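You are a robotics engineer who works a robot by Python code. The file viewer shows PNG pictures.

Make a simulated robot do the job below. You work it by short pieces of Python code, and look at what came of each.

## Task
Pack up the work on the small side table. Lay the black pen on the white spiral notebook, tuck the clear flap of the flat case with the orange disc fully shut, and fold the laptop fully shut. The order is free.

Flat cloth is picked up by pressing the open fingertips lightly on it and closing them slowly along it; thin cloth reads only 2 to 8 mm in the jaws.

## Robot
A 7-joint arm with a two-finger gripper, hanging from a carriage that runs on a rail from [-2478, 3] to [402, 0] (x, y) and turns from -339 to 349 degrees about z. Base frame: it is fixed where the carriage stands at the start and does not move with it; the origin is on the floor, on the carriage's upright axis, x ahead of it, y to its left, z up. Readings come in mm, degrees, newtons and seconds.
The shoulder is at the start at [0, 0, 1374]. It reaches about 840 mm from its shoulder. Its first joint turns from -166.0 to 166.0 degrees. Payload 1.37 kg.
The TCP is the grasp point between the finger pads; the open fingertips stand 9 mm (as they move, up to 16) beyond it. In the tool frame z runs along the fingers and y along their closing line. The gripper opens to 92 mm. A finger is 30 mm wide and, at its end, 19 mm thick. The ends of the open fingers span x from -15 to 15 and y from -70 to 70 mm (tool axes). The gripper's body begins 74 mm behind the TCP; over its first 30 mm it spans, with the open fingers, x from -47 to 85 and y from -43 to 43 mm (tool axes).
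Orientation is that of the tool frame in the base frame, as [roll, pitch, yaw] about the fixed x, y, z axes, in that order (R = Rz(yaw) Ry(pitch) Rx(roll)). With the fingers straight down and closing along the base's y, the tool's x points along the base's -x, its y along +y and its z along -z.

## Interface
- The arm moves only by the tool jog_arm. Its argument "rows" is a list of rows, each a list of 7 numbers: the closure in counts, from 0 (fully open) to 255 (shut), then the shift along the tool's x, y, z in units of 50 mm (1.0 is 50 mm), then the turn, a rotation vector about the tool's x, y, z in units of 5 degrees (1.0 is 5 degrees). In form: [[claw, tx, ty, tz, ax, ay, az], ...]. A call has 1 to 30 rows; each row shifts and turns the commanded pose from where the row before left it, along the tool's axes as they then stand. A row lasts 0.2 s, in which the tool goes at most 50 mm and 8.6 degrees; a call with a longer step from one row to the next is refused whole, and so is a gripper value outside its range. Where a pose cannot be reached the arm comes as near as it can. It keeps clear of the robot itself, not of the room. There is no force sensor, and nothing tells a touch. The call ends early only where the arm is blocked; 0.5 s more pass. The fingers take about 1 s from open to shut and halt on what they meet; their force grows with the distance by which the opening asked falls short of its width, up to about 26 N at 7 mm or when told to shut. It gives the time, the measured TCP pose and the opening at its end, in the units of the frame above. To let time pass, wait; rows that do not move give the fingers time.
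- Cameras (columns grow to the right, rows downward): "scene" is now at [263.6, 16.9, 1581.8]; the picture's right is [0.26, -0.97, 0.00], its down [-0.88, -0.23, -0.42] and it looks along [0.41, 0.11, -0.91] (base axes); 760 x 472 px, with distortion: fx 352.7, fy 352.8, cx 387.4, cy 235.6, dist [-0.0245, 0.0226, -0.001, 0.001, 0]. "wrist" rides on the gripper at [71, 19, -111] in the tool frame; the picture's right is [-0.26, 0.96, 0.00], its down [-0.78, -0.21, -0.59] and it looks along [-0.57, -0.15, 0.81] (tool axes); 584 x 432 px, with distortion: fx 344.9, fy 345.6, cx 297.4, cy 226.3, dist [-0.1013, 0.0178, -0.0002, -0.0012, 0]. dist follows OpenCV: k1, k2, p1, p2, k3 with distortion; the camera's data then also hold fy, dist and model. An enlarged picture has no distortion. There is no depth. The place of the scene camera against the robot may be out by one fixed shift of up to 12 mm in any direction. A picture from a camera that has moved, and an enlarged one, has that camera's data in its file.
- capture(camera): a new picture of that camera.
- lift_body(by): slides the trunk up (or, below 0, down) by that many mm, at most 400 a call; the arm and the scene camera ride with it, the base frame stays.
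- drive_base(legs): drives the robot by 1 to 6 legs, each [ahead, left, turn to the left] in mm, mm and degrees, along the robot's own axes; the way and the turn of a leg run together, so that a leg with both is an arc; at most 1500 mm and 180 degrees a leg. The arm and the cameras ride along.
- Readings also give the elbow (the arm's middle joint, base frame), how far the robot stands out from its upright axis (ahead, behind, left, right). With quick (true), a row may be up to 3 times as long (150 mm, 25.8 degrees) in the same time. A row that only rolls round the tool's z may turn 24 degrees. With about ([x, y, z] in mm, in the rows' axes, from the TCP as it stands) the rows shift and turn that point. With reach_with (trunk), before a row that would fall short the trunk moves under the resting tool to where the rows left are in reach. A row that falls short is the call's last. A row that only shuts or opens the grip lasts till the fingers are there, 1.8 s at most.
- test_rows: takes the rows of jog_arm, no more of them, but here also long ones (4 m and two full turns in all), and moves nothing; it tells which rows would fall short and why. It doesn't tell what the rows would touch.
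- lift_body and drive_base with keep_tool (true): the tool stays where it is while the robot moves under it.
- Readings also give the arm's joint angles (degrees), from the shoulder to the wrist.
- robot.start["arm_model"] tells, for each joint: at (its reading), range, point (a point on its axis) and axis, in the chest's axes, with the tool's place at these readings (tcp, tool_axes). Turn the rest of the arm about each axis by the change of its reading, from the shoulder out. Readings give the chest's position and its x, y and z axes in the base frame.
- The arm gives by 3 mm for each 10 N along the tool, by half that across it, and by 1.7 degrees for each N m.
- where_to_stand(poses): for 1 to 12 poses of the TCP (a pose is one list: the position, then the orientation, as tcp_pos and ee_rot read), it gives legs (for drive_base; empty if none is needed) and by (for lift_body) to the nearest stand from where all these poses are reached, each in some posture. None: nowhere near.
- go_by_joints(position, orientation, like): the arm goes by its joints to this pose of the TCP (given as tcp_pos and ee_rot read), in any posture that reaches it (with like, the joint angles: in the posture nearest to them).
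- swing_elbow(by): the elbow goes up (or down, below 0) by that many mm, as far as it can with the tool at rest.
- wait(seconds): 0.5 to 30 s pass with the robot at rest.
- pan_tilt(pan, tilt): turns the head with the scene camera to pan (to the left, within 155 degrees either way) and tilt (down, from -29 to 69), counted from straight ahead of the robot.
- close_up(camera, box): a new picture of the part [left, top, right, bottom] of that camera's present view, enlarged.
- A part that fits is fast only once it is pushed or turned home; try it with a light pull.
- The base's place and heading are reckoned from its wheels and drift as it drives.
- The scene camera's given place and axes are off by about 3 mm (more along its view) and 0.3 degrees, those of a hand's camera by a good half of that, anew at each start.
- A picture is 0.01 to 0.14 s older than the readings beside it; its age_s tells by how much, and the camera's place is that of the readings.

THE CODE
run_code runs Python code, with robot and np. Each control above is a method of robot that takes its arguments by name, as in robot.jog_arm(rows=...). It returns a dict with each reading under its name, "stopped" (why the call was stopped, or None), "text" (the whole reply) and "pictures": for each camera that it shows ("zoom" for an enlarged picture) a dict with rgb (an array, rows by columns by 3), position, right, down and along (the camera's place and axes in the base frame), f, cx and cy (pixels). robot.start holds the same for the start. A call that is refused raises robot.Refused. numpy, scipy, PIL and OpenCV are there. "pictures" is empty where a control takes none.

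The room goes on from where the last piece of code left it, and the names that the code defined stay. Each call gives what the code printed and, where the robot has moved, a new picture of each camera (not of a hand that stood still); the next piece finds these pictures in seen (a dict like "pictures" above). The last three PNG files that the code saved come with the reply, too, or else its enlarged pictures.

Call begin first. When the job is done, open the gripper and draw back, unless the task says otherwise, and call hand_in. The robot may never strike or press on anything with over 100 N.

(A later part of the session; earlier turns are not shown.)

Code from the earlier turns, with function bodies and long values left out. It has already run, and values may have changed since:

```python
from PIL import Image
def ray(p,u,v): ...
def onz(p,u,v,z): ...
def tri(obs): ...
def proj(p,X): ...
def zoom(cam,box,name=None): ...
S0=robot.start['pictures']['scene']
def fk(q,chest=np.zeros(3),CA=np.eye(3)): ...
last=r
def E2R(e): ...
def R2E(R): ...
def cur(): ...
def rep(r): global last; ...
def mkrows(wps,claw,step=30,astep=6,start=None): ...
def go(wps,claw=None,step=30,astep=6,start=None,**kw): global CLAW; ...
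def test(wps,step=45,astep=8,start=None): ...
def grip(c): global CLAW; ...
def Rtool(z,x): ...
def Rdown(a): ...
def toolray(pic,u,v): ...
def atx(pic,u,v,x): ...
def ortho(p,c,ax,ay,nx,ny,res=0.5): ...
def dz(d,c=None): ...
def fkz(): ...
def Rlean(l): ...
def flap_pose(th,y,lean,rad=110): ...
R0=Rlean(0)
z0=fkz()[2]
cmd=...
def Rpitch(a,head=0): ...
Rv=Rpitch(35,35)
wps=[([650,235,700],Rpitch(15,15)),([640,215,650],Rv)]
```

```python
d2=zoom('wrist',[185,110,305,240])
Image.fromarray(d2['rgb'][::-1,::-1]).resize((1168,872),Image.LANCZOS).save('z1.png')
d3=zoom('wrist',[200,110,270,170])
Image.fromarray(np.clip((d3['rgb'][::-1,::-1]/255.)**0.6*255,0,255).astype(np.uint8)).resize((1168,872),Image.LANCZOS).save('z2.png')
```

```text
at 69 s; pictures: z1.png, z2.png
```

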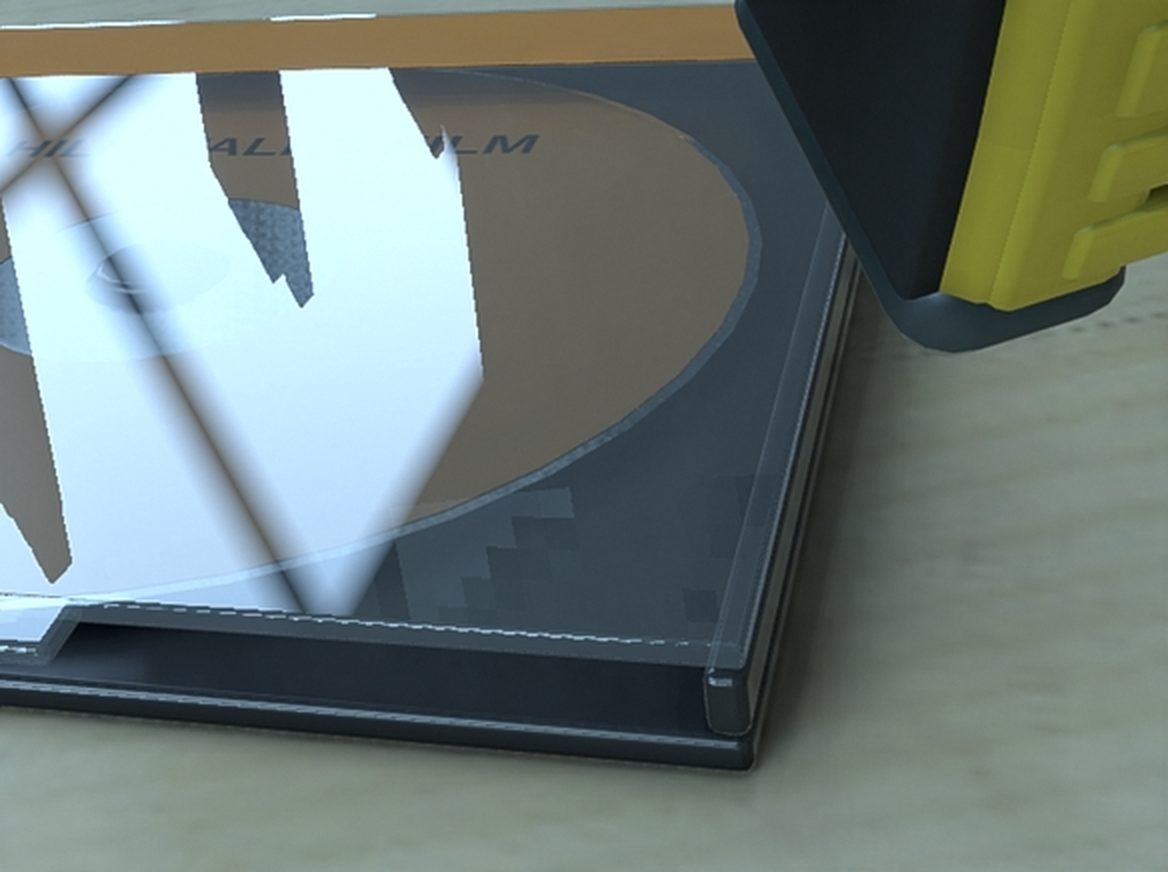

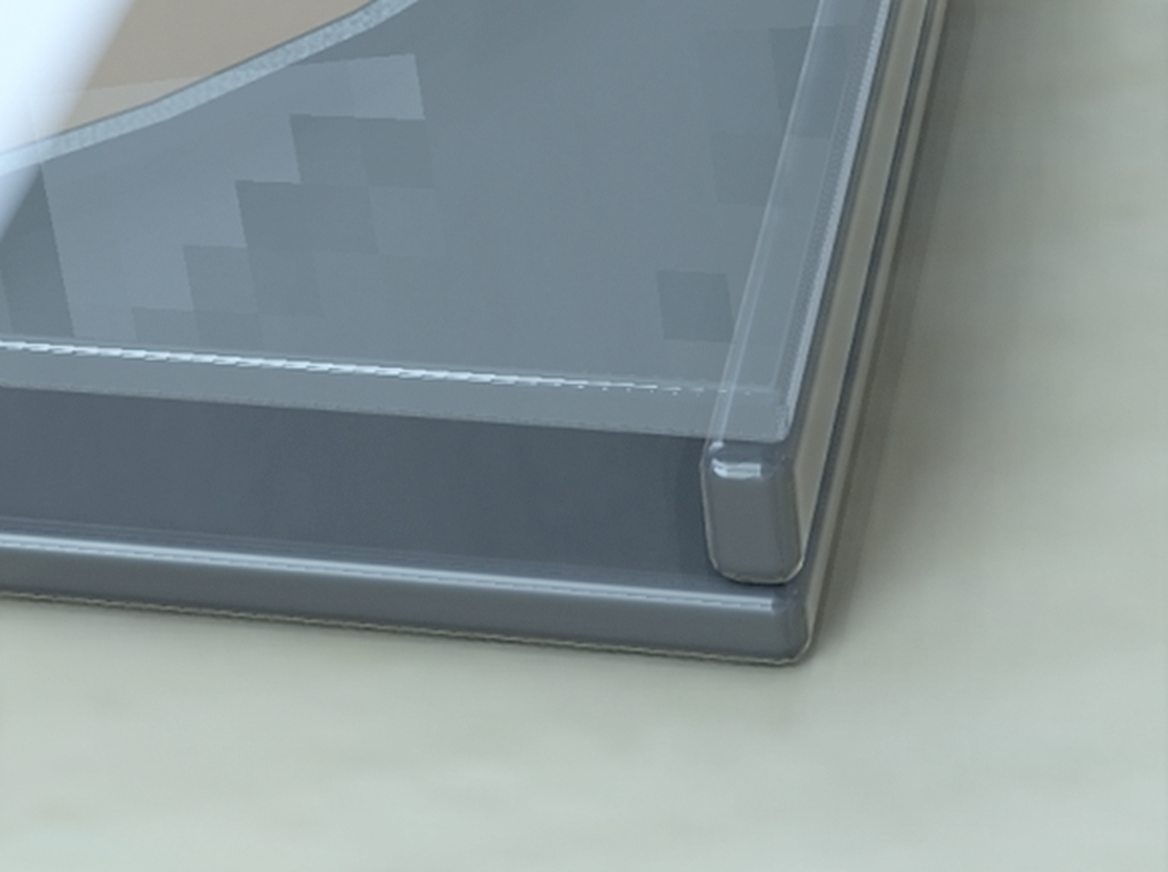

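```python
hd=np.radians(20.8);h=np.array([np.cos(hd),np.sin(hd),0]);f=np.array([np.sin(hd),-np.cos(hd),0]);up=np.array([0,0,1.])
H0=np.array([822.5,141,614.])
def Rlap(lean):
    l=np.radians(lean);return Rtool(h*np.sin(l)-up*np.cos(l),-f)
def lap_pose(th,s=140,rad=198,lean=20,off=4):
    R=Rlap(lean);t=np.radians(th)
    E=H0+s*h+rad*(np.cos(t)*f+np.sin(t)*up)+off*(-np.sin(t)*f+np.cos(t)*up)
    return E-R@np.array([-15,0,14.]),R
for th in (120,112,90,45,0): print(th,lap_pose(th)[0])
pA=H0+140*h-(85+3+15+15)*f; pA[2]=870; print(pA)
pB=pA.copy();pB[2]=812
wps=[([660,250,740],Rpitch(15,20)),([760,300,860],Rlap(15)),(pA,Rlap(20)),(pB,Rlap(20))]
test(wps)
test(wps+[lap_pose(th) for th in (100,80,60,40,20,0)],step=400,astep=90)
```

```text
120 [907.2 298.8 796.6]
112 [915.9 275.8 809.2]
90 [942.2 206.8 825.2]
45 [992.3  74.8 770. ]
0 [1013.9   17.9  631.2]
[911.5 301.  870. ]
22 every row is in reach
10 every row is in reach
at 69 s; pictures: scene, wrist
```

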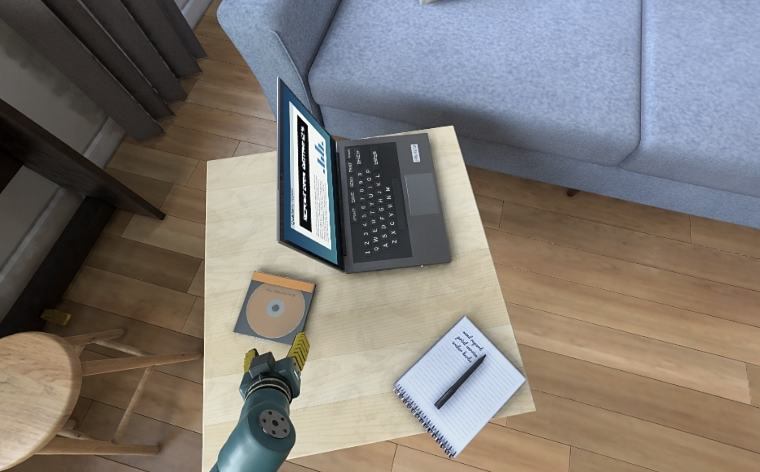

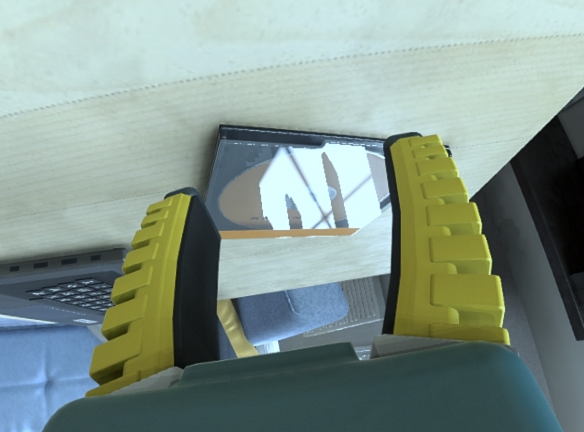

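```python
go([([639,215,680],None)],step=15)
go([([660,260,750],Rpitch(15,20)),([740,305,865],Rlap(15)),(pA,Rlap(20))],step=28,astep=6,claw=255)
W11=robot.capture(camera='wrist')['pictures']['wrist']
e1=zoom('scene',[200,60,480,300],'z1.png')
```

```text
t 70.4 tcp [641.2, 216.1, 681.7] rot [-179.7, 35.0, -145.0] gap 70.3 q [-63.5, -58.3, 56.7, 93.8, -18.0, -61.9, 32.4] chest [399.6, 0.5, 1106.2] stopped None
t 76.2 tcp [911.0, 301.3, 867.4] rot [160.5, 0.2, 110.6] gap 0.0 q [-38.9, 29.8, 49.4, 33.4, -6.0, -94.1, 106.3] chest [397.1, 0.0, 1121.7] stopped None
at 76 s; pictures: scene, wrist, z1.png
```

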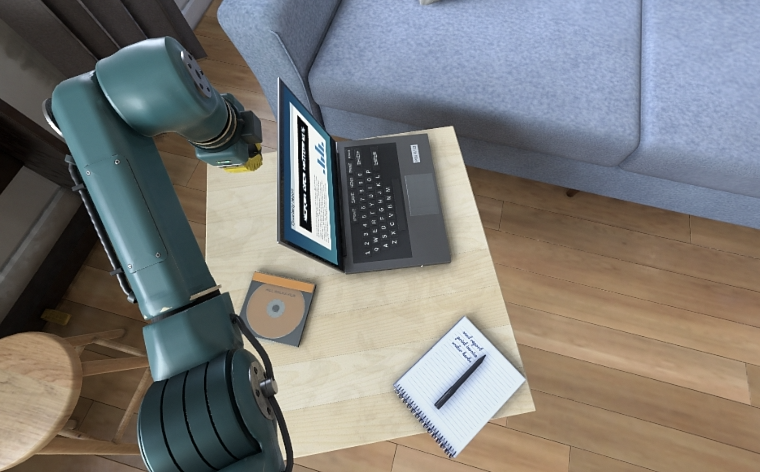

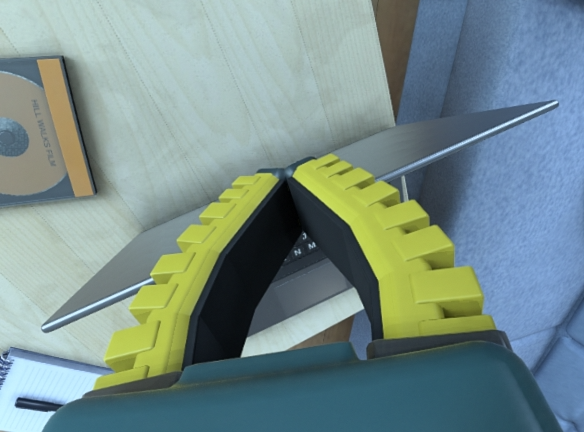

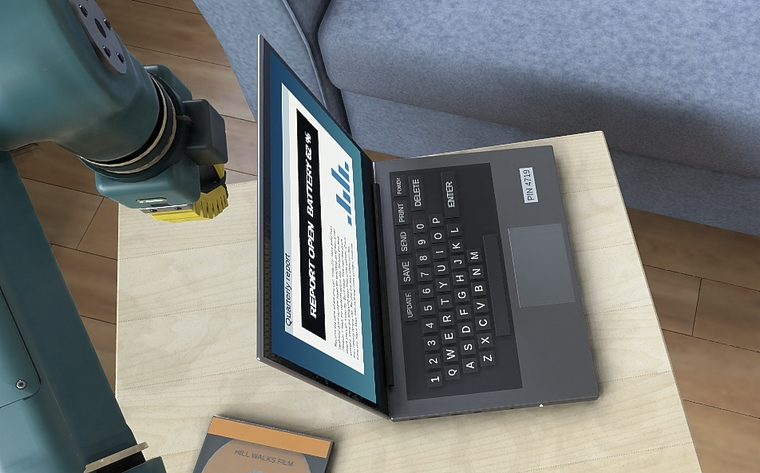

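```python
print(*tri([(W11,44,328),(e1,260,359)]),*tri([(W11,557,103),(e1,261,36)]))
def base_pts(pic,pts): return [onz(pic,*uv,609) for uv in pts]
print(base_pts(e1,[(597,397),(552,145)]))
pB[2]=808
go([(pB,Rlap(20))],step=15)
go([lap_pose(th) for th in (114,110,106,102,98,94)],step=5)
e2=zoom('scene',[200,60,480,300],'z1.png')
```

```text
[793.1 220.9 824.2] [1.1 1.1] [1104.9  339.9  820.5] [1.3 1.3]
[array([903.1, -60.4, 609. ]), array([1214.2,   56.5,  609. ])]
t 77.4 tcp [912.0, 302.1, 809.4] rot [159.7, -0.2, 111.2] gap 0.0 q [-38.8, 25.9, 45.9, 34.1, -5.8, -86.3, 106.6] chest [397.3, 0.1, 1121.7] stopped None
t 81.7 tcp [935.4, 220.1, 822.6] rot [160.2, 0.3, 110.7] gap 0.0 q [-29.7, 21.5, 50.5, 38.0, -3.2, -90.4, 97.9] chest [397.1, 0.3, 1121.6] stopped None
at 82 s; pictures: scene, wrist, z1.png
```

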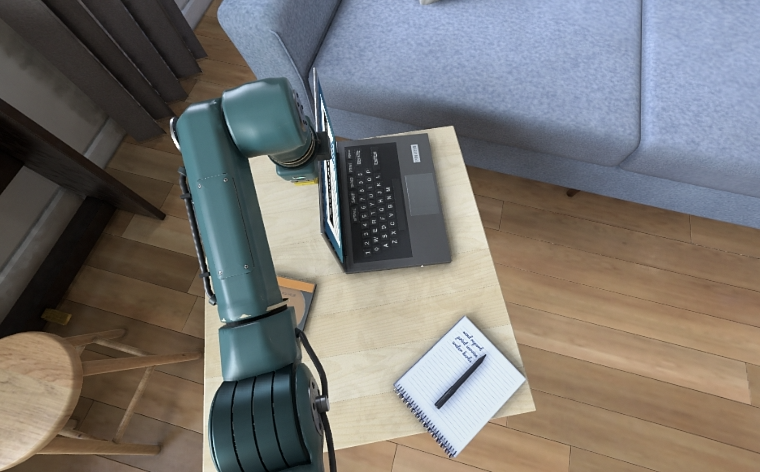

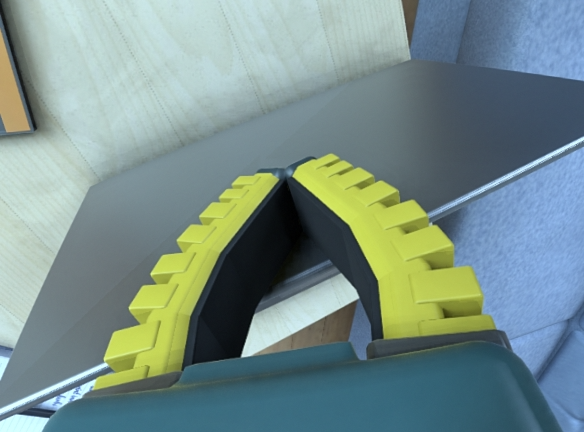

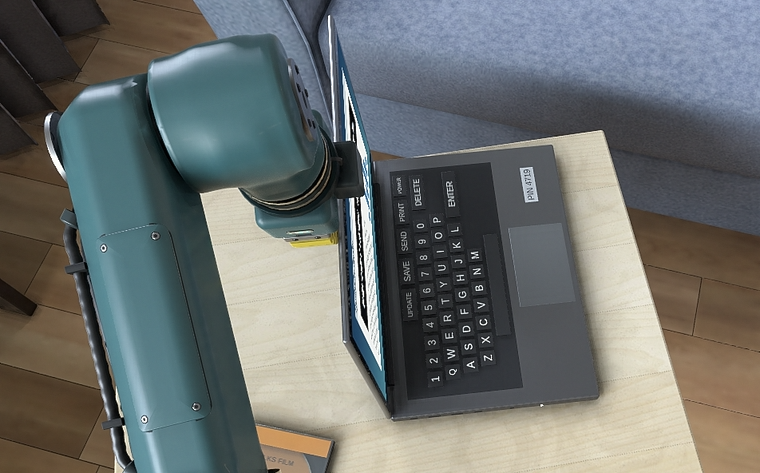

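```python
go([lap_pose(th) for th in np.arange(91,44,-3.)],step=6)
e3=zoom('scene',[280,80,500,310],'z1.png')
```

```text
t 87.9 tcp [991.0, 84.9, 779.4] rot [159.5, -0.1, 110.8] gap 0.0 q [-13.2, 25.7, 43.4, 34.1, 3.0, -83.1, 82.2] chest [397.5, 0.1, 1121.7] stopped None
t 88.7 tcp [994.0, 77.2, 772.1] rot [159.5, -0.1, 110.8] gap 0.0 q [-12.3, 26.5, 42.1, 33.4, 3.3, -81.8, 81.3] chest [397.5, 0.3, 1121.7] stopped None
at 89 s; pictures: scene, wrist, z1.png
```

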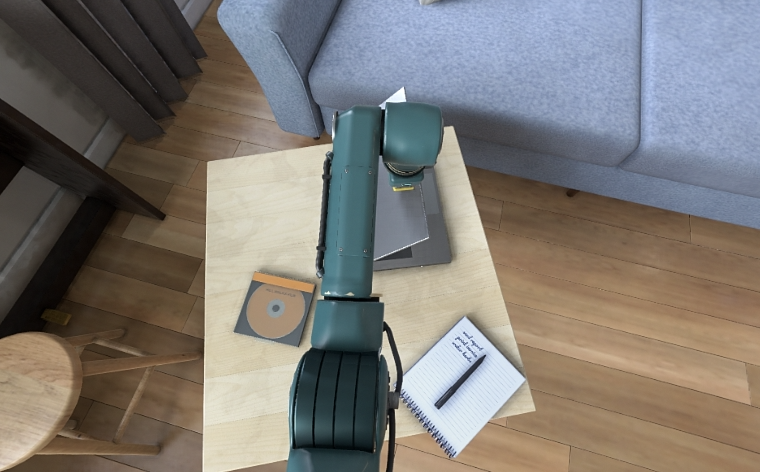

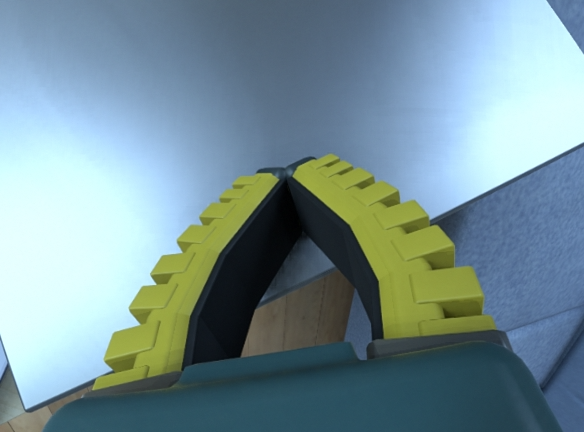

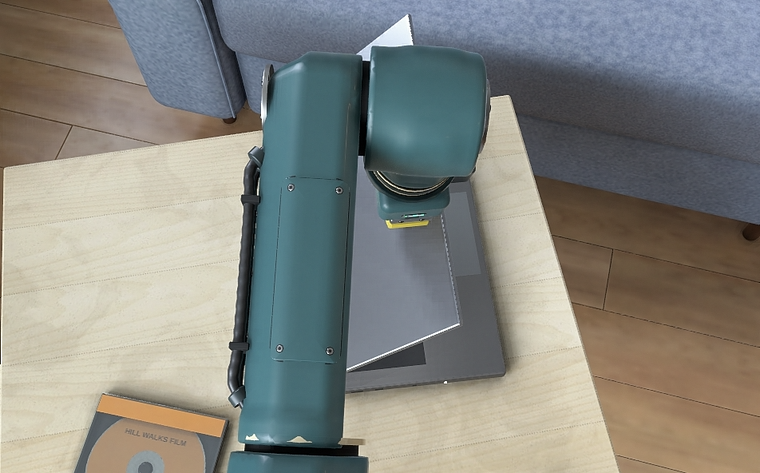

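```python
go([lap_pose(th) for th in np.arange(44,5,-1.5)],step=6)
print(fkz(),lap_pose(6.5)[0])
e4=zoom('scene',[320,120,500,310],'z1.png')
```

```text
t 94.4 tcp [1010.0, 18.2, 652.7] rot [160.2, -0.3, 110.8] gap 0.0 q [-5.8, 44.1, 14.9, 19.7, 6.3, -59.7, 72.4] chest [397.5, 0.0, 1121.7] stopped None
[1008.9   19.   651.9] [1013.3   19.6  653.5]
at 94 s; pictures: scene, wrist, z1.png
```

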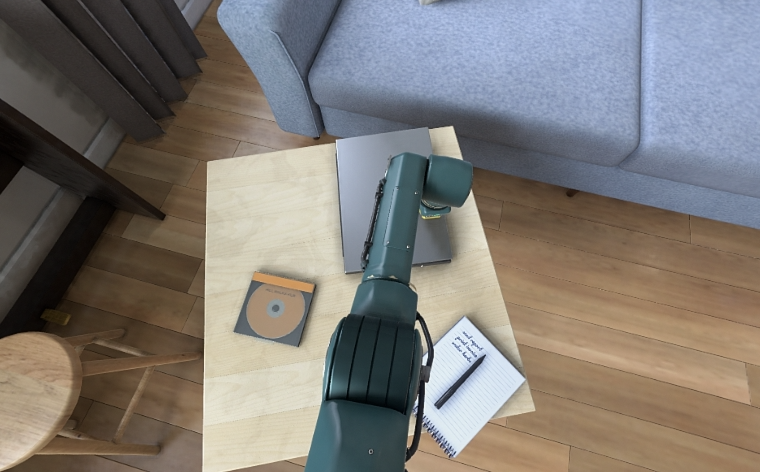

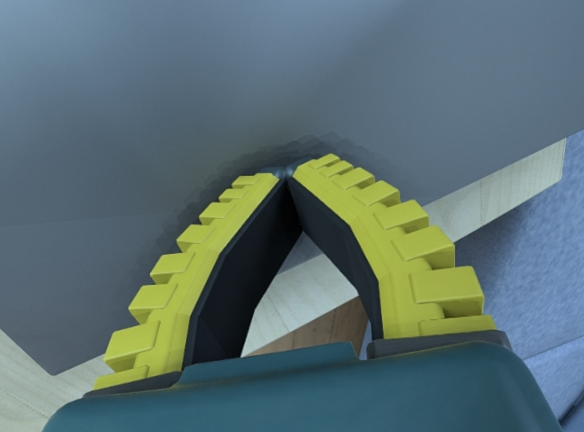

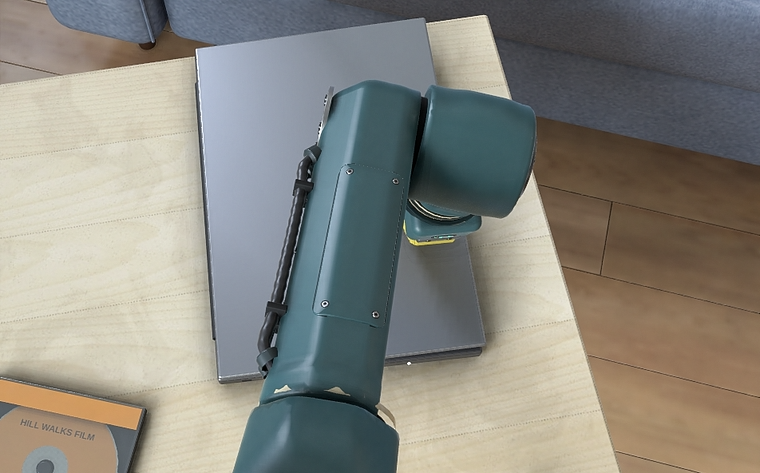

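```python
z0=fkz()[2];cmd=z0
for i in range(14):
    d=3 if i<4 else 2
    dz([0,0,-d]);cmd-=d;z=fkz()[2];print('cmd',round(cmd,1),'z',round(z,1),'lag',round(z-cmd,1))
    if z-cmd>3.0 or last['stopped']: break
e5=zoom('scene',[380,220,480,290],'z1.png')
```

```text
t 94.9 tcp [1011.5, 18.5, 651.8] rot [160.2, -0.2, 110.8] gap 0.0 q [-5.8, 44.5, 14.3, 19.5, 6.3, -59.3, 72.4] chest [397.3, 0.0, 1121.7] stopped None
cmd 648.9 z 650.1 lag 1.2
t 95.5 tcp [1012.0, 19.2, 648.4] rot [160.2, -0.3, 110.8] gap 0.0 q [-5.8, 46.3, 12.2, 18.7, 6.4, -58.2, 72.3] chest [397.5, 0.1, 1121.6] stopped None
cmd 645.9 z 647.4 lag 1.6
t 96.0 tcp [1011.3, 19.3, 644.0] rot [160.2, -0.2, 110.8] gap 0.0 q [-5.8, 47.1, 11.0, 18.4, 6.4, -57.5, 72.1] chest [397.4, 0.1, 1121.7] stopped None
cmd 642.9 z 644.6 lag 1.8
t 96.6 tcp [1011.4, 19.1, 642.2] rot [160.2, -0.2, 110.8] gap 0.0 q [-5.8, 48.0, 9.7, 18.0, 6.4, -56.7, 72.0] chest [397.4, 0.0, 1121.7] stopped None
cmd 639.9 z 641.6 lag 1.7
t 97.0 tcp [1012.0, 19.7, 641.0] rot [160.2, -0.2, 110.8] gap 0.0 q [-5.8, 48.8, 8.6, 17.7, 6.5, -56.2, 72.0] chest [397.3, 0.1, 1121.7] stopped None
cmd 637.9 z 639.3 lag 1.4
t 97.5 tcp [1010.8, 18.6, 640.1] rot [160.2, -0.2, 110.8] gap 0.0 q [-5.8, 49.6, 7.6, 17.5, 6.5, -55.7, 71.9] chest [397.3, 0.1, 1121.7] stopped None
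cmd 635.9 z 638.7 lag 2.8
t 97.9 tcp [1011.1, 18.6, 639.7] rot [160.3, -0.2, 110.8] gap 0.0 q [-5.8, 50.6, 6.4, 17.2, 6.5, -55.3, 71.8] chest [397.0, 0.1, 1121.7] stopped None
cmd 633.9 z 637.6 lag 3.8
at 98 s; pictures: scene, wrist, z1.png
```

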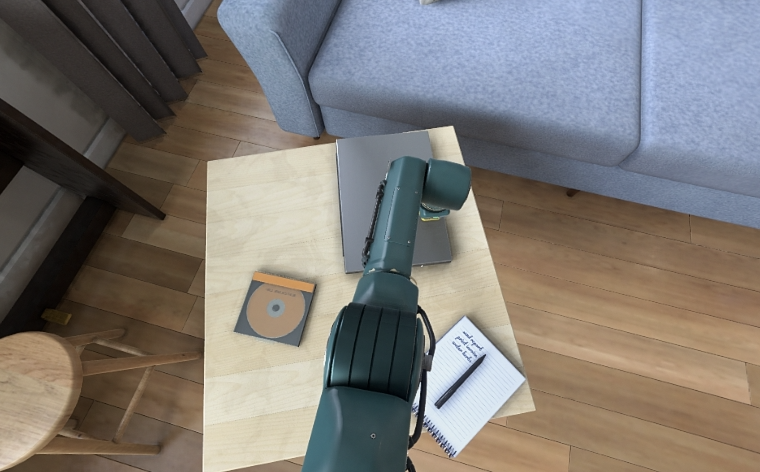

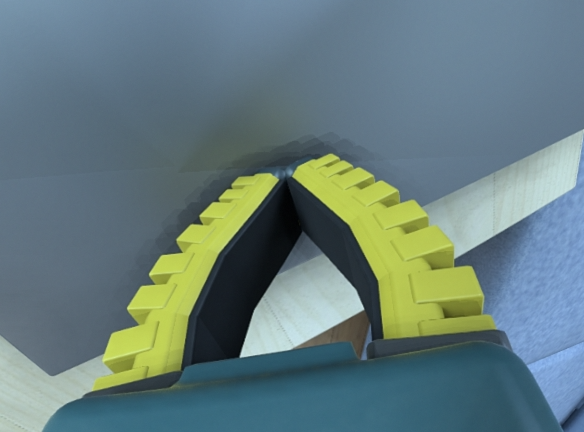

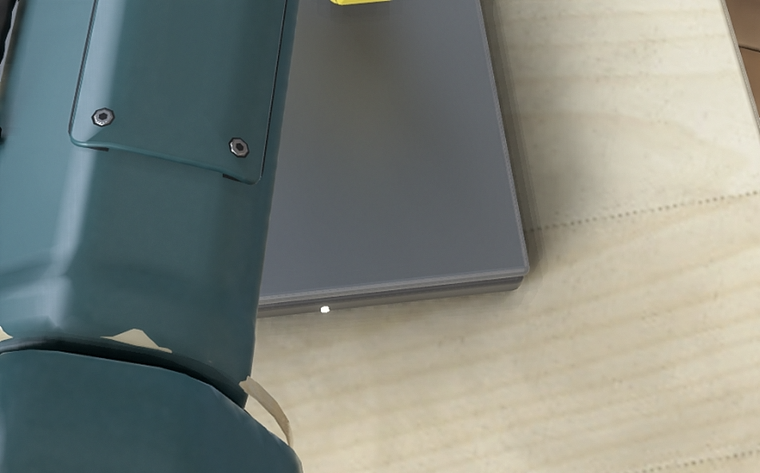

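```python
dz([0,0,-2]);print(fkz())
e6=zoom('scene',[380,220,480,290],'z1.png')
dz([0,0,8]);dz([0,0,15])
e7=zoom('scene',[380,220,480,290],'z2.png')
p,R=cur()
go([(p+[-10,0,60],R)],step=20)
```

```text
t 98.5 tcp [1012.5, 18.4, 638.0] rot [160.3, -0.3, 110.8] gap 0.0 q [-5.8, 52.6, 4.1, 16.8, 6.6, -54.6, 71.8] chest [396.9, 0.2, 1121.8] stopped None
[1011.    19.4  637.8]
t 99.1 tcp [1009.2, 19.2, 641.8] rot [160.2, -0.3, 110.9] gap 0.0 q [-5.8, 48.1, 9.8, 17.7, 6.5, -56.7, 72.1] chest [397.3, 0.1, 1121.5] stopped None
t 99.6 tcp [1012.3, 17.6, 657.9] rot [160.0, -0.2, 110.9] gap 0.0 q [-5.7, 43.4, 16.6, 19.6, 6.2, -60.5, 72.4] chest [397.3, 0.0, 1121.6] stopped None
t 100.7 tcp [1001.7, 20.3, 716.5] rot [160.0, -0.2, 110.9] gap 0.0 q [-6.0, 31.1, 31.8, 29.4, 5.5, -73.1, 74.2] chest [399.2, 0.1, 1128.0] stopped None
at 101 s; pictures: scene, wrist, z1.png, z2.png
```

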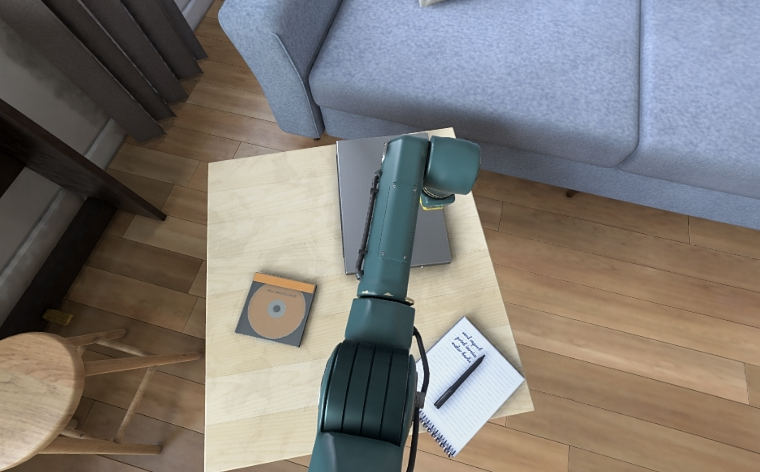

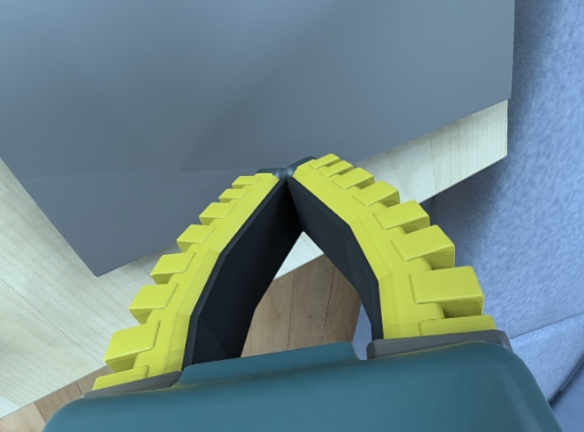

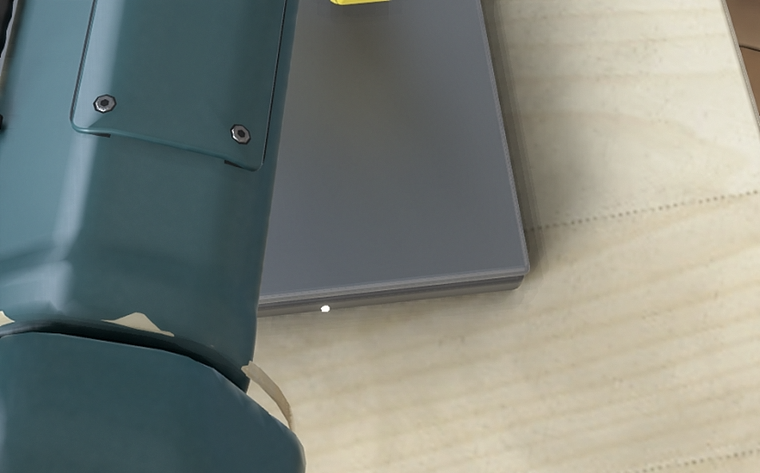

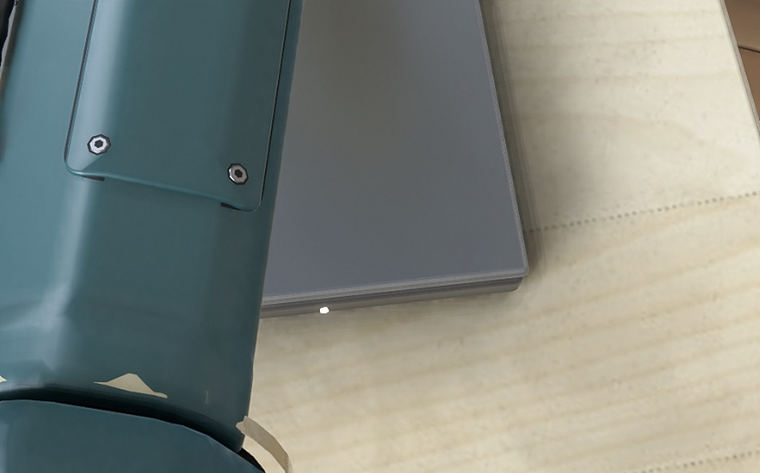

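```python
wps=[([850,30,740],Rpitch(25,10)),([790,20,670],Rpitch(38,25))]
test(wps)
go(wps,step=25,astep=6,claw=0)
g1=zoom('wrist',[90,90,500,260])
Image.fromarray(np.clip((g1['rgb'][::-1,::-1]/255.)**0.7*255,0,255).astype(np.uint8)).resize((1168,872),Image.LANCZOS).save('z1.png')
```

```text
14 every row is in reach
t 104.9 tcp [792.2, 19.4, 674.1] rot [-179.7, 37.7, -155.2] gap 91.6 q [-5.2, -39.5, 51.7, 84.6, 13.4, -61.4, -22.5] chest [399.1, 0.0, 1128.0] stopped None
at 105 s; pictures: scene, wrist, z1.png
```

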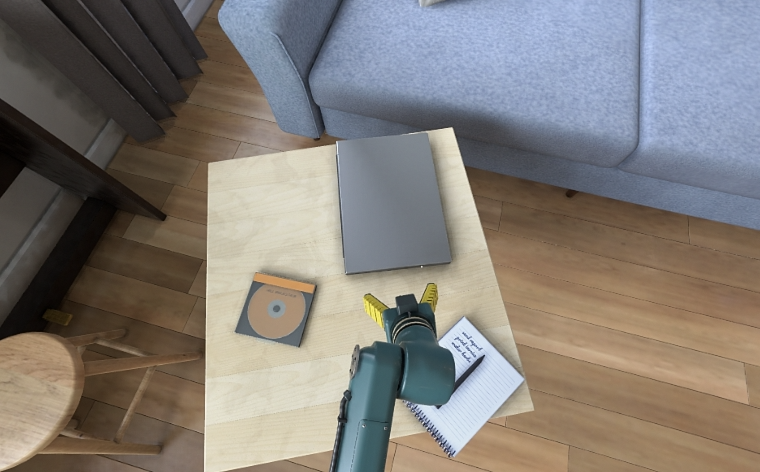

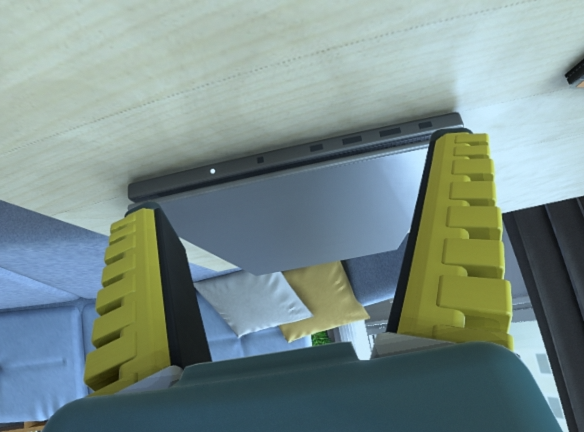

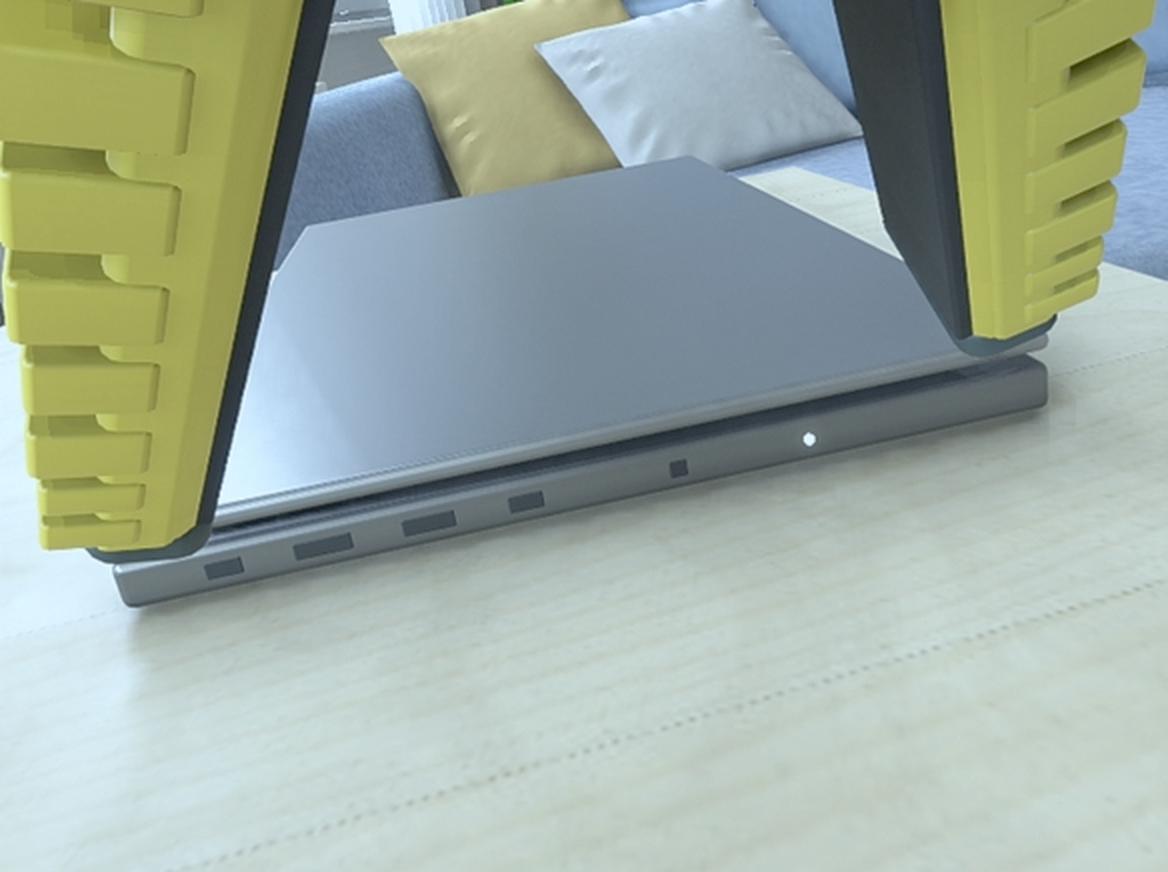

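```python
p,R=cur()
go([(p+[0,0,14],R)],step=14)
g2=zoom('wrist',[110,80,490,240])
o=ortho(g2,H0+112*f,f,-up,1300,240,res=0.2)
Image.fromarray(np.clip((o/255.)**0.7*255,0,255).astype(np.uint8)).save('z1.png')
gray=o.mean(2)
for c in (150,400,650,900,1150): print(c,gray[60:200:4,c-10:c+10].mean(1).astype(int))
```

```text
t 105.6 tcp [790.8, 18.9, 685.8] rot [-179.7, 37.7, -154.7] gap 91.6 q [-4.9, -40.2, 53.1, 86.3, 13.6, -63.8, -22.7] chest [399.2, 0.1, 1128.0] stopped None
150 [179 233 142 149 219 165 108  98  76  19  33  98  89  64 117 160 138  86  84  84  84  83  82  80  78  74  70  54  68  77  81  88 103 116 122]
400 [133 142 122 134 161 121 102  90  62  23  29  44  63  62  95 116  97  78  79  65  52  51  51  50  55  69  63  50  75  78  84  93 102 110 115]
650 [103 100 100 111 115  97  93  83  45  24  30  33  47  53  75  85  78  74  74  74  75  73  72  70  67  64  56  52  76  77  81  90 102 110 113]
900 [103  99  97 108 103  92  91  79  35  27  31  34  44  57  71  76  74  75  76  92 128 142 131  89  68  65  54  60  77  77  81  90 101 105 109]
1150 [ 99  99 101 108 100  95  91  76  31  30  33  35  46  58  66  70  72  72  71  71  70  69  67  64  62  59  49  63  68  67  71  80  92 100 106]
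at 106 s; pictures: scene, wrist, z1.png
```

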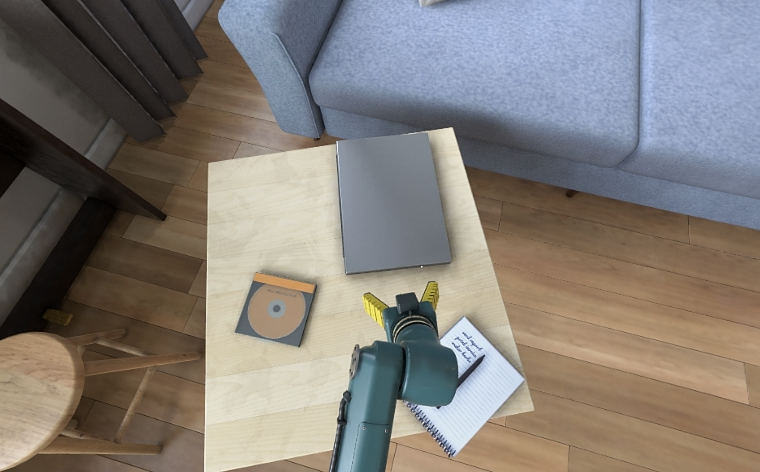

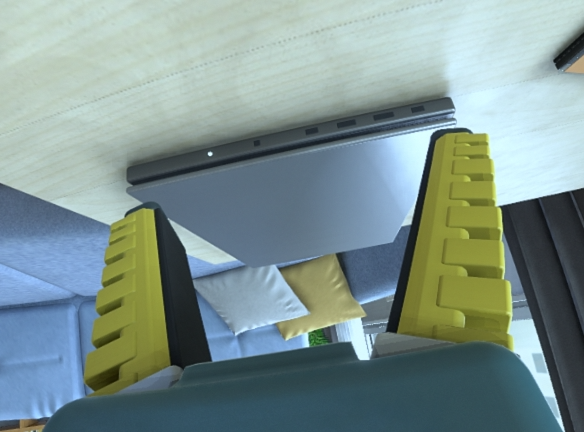

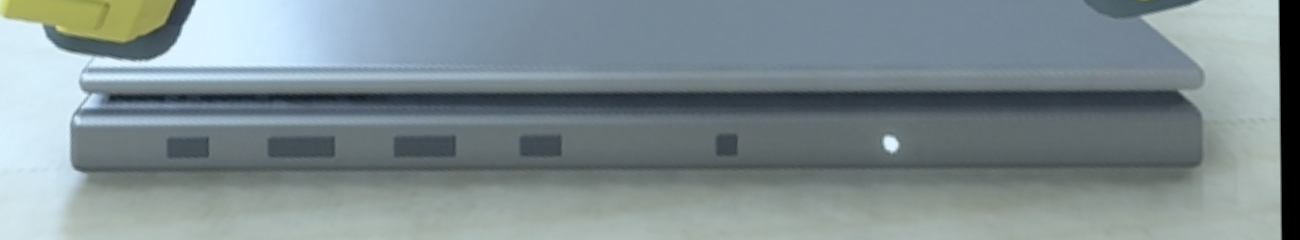

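```python
go([([740,30,780],Rpitch(20,15)),([660,120,800],Rdown(180))],step=30,astep=6,claw=0)
rep(robot.lift_body(by=150))
rep(robot.drive_base(legs=[[-200,0,0]]))
rep(robot.wait(seconds=5))
g3=zoom('scene',[250,80,540,400],'z1.png')
A=ortho(S0,[850,120,607],[0,-1,0],[-1,0,0],600,620,res=1.4);B=ortho(robot.capture(camera='scene')['pictures']['scene'],[850,120,607],[0,-1,0],[-1,0,0],600,620,res=1.4)
Image.fromarray(np.hstack([A,B])).save('o.png')
```

```text
t 107.8 tcp [659.1, 120.4, 798.9] rot [-179.9, 0.1, 179.9] gap 91.6 q [-37.3, -44.7, 77.4, 83.7, -0.1, -116.3, 37.0] chest [400.1, -0.5, 1147.7] stopped None
t 110.1 tcp [659.3, 120.4, 949.7] rot [179.9, 0.0, 179.9] gap 91.6 q [-37.2, -46.9, 80.8, 81.3, 0.1, -115.1, 36.8] chest [399.5, -0.3, 1296.5] stopped None
t 111.9 tcp [462.0, 118.6, 951.0] rot [179.9, 0.0, 179.9] gap 91.6 q [-37.2, -47.0, 80.8, 81.4, 0.1, -115.1, 36.8] chest [201.9, 0.4, 1295.5] stopped None
t 116.9 tcp [461.5, 118.6, 951.1] rot [179.9, 0.0, 179.9] gap 91.6 q [-37.2, -47.0, 80.8, 81.4, 0.1, -115.2, 36.8] chest [199.5, -0.8, 1296.6] stopped None
at 117 s; pictures: scene, wrist, z1.png, o.png
```

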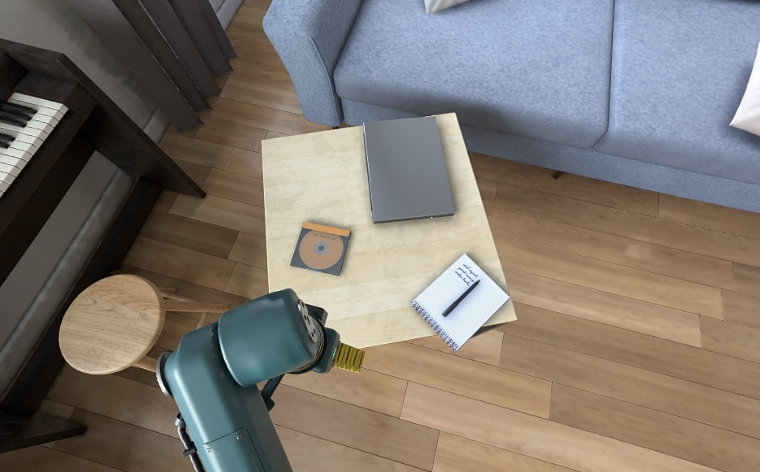

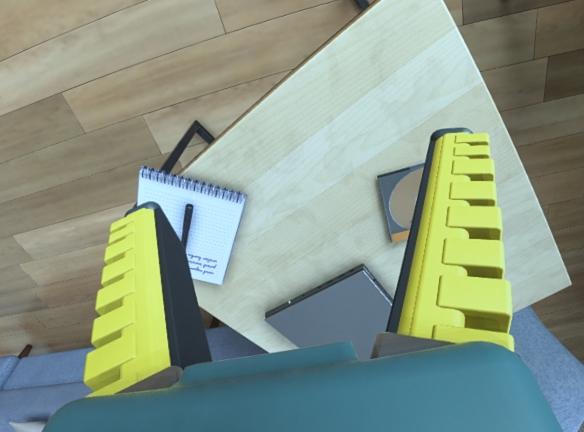

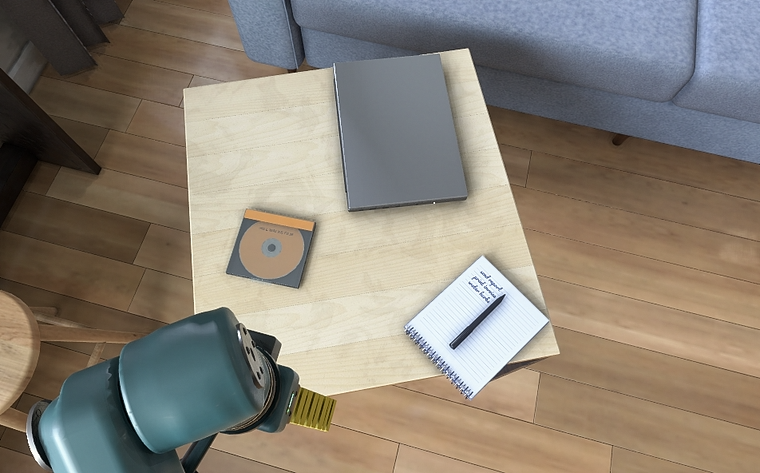

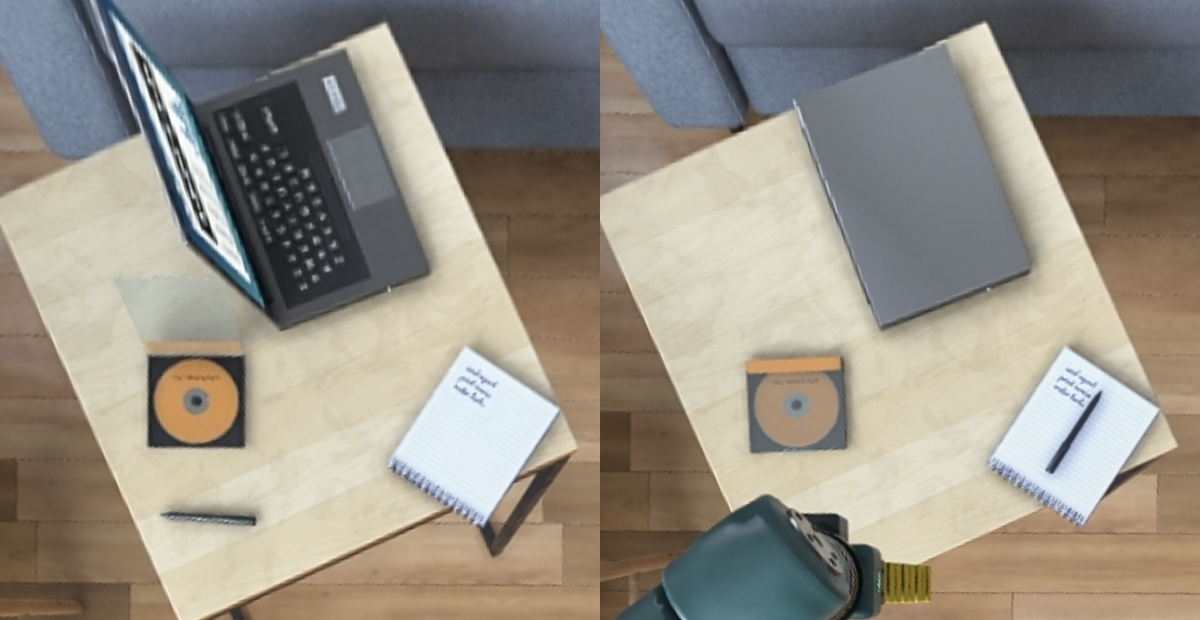

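Request:
hand_in()

```text
Handed in.
```

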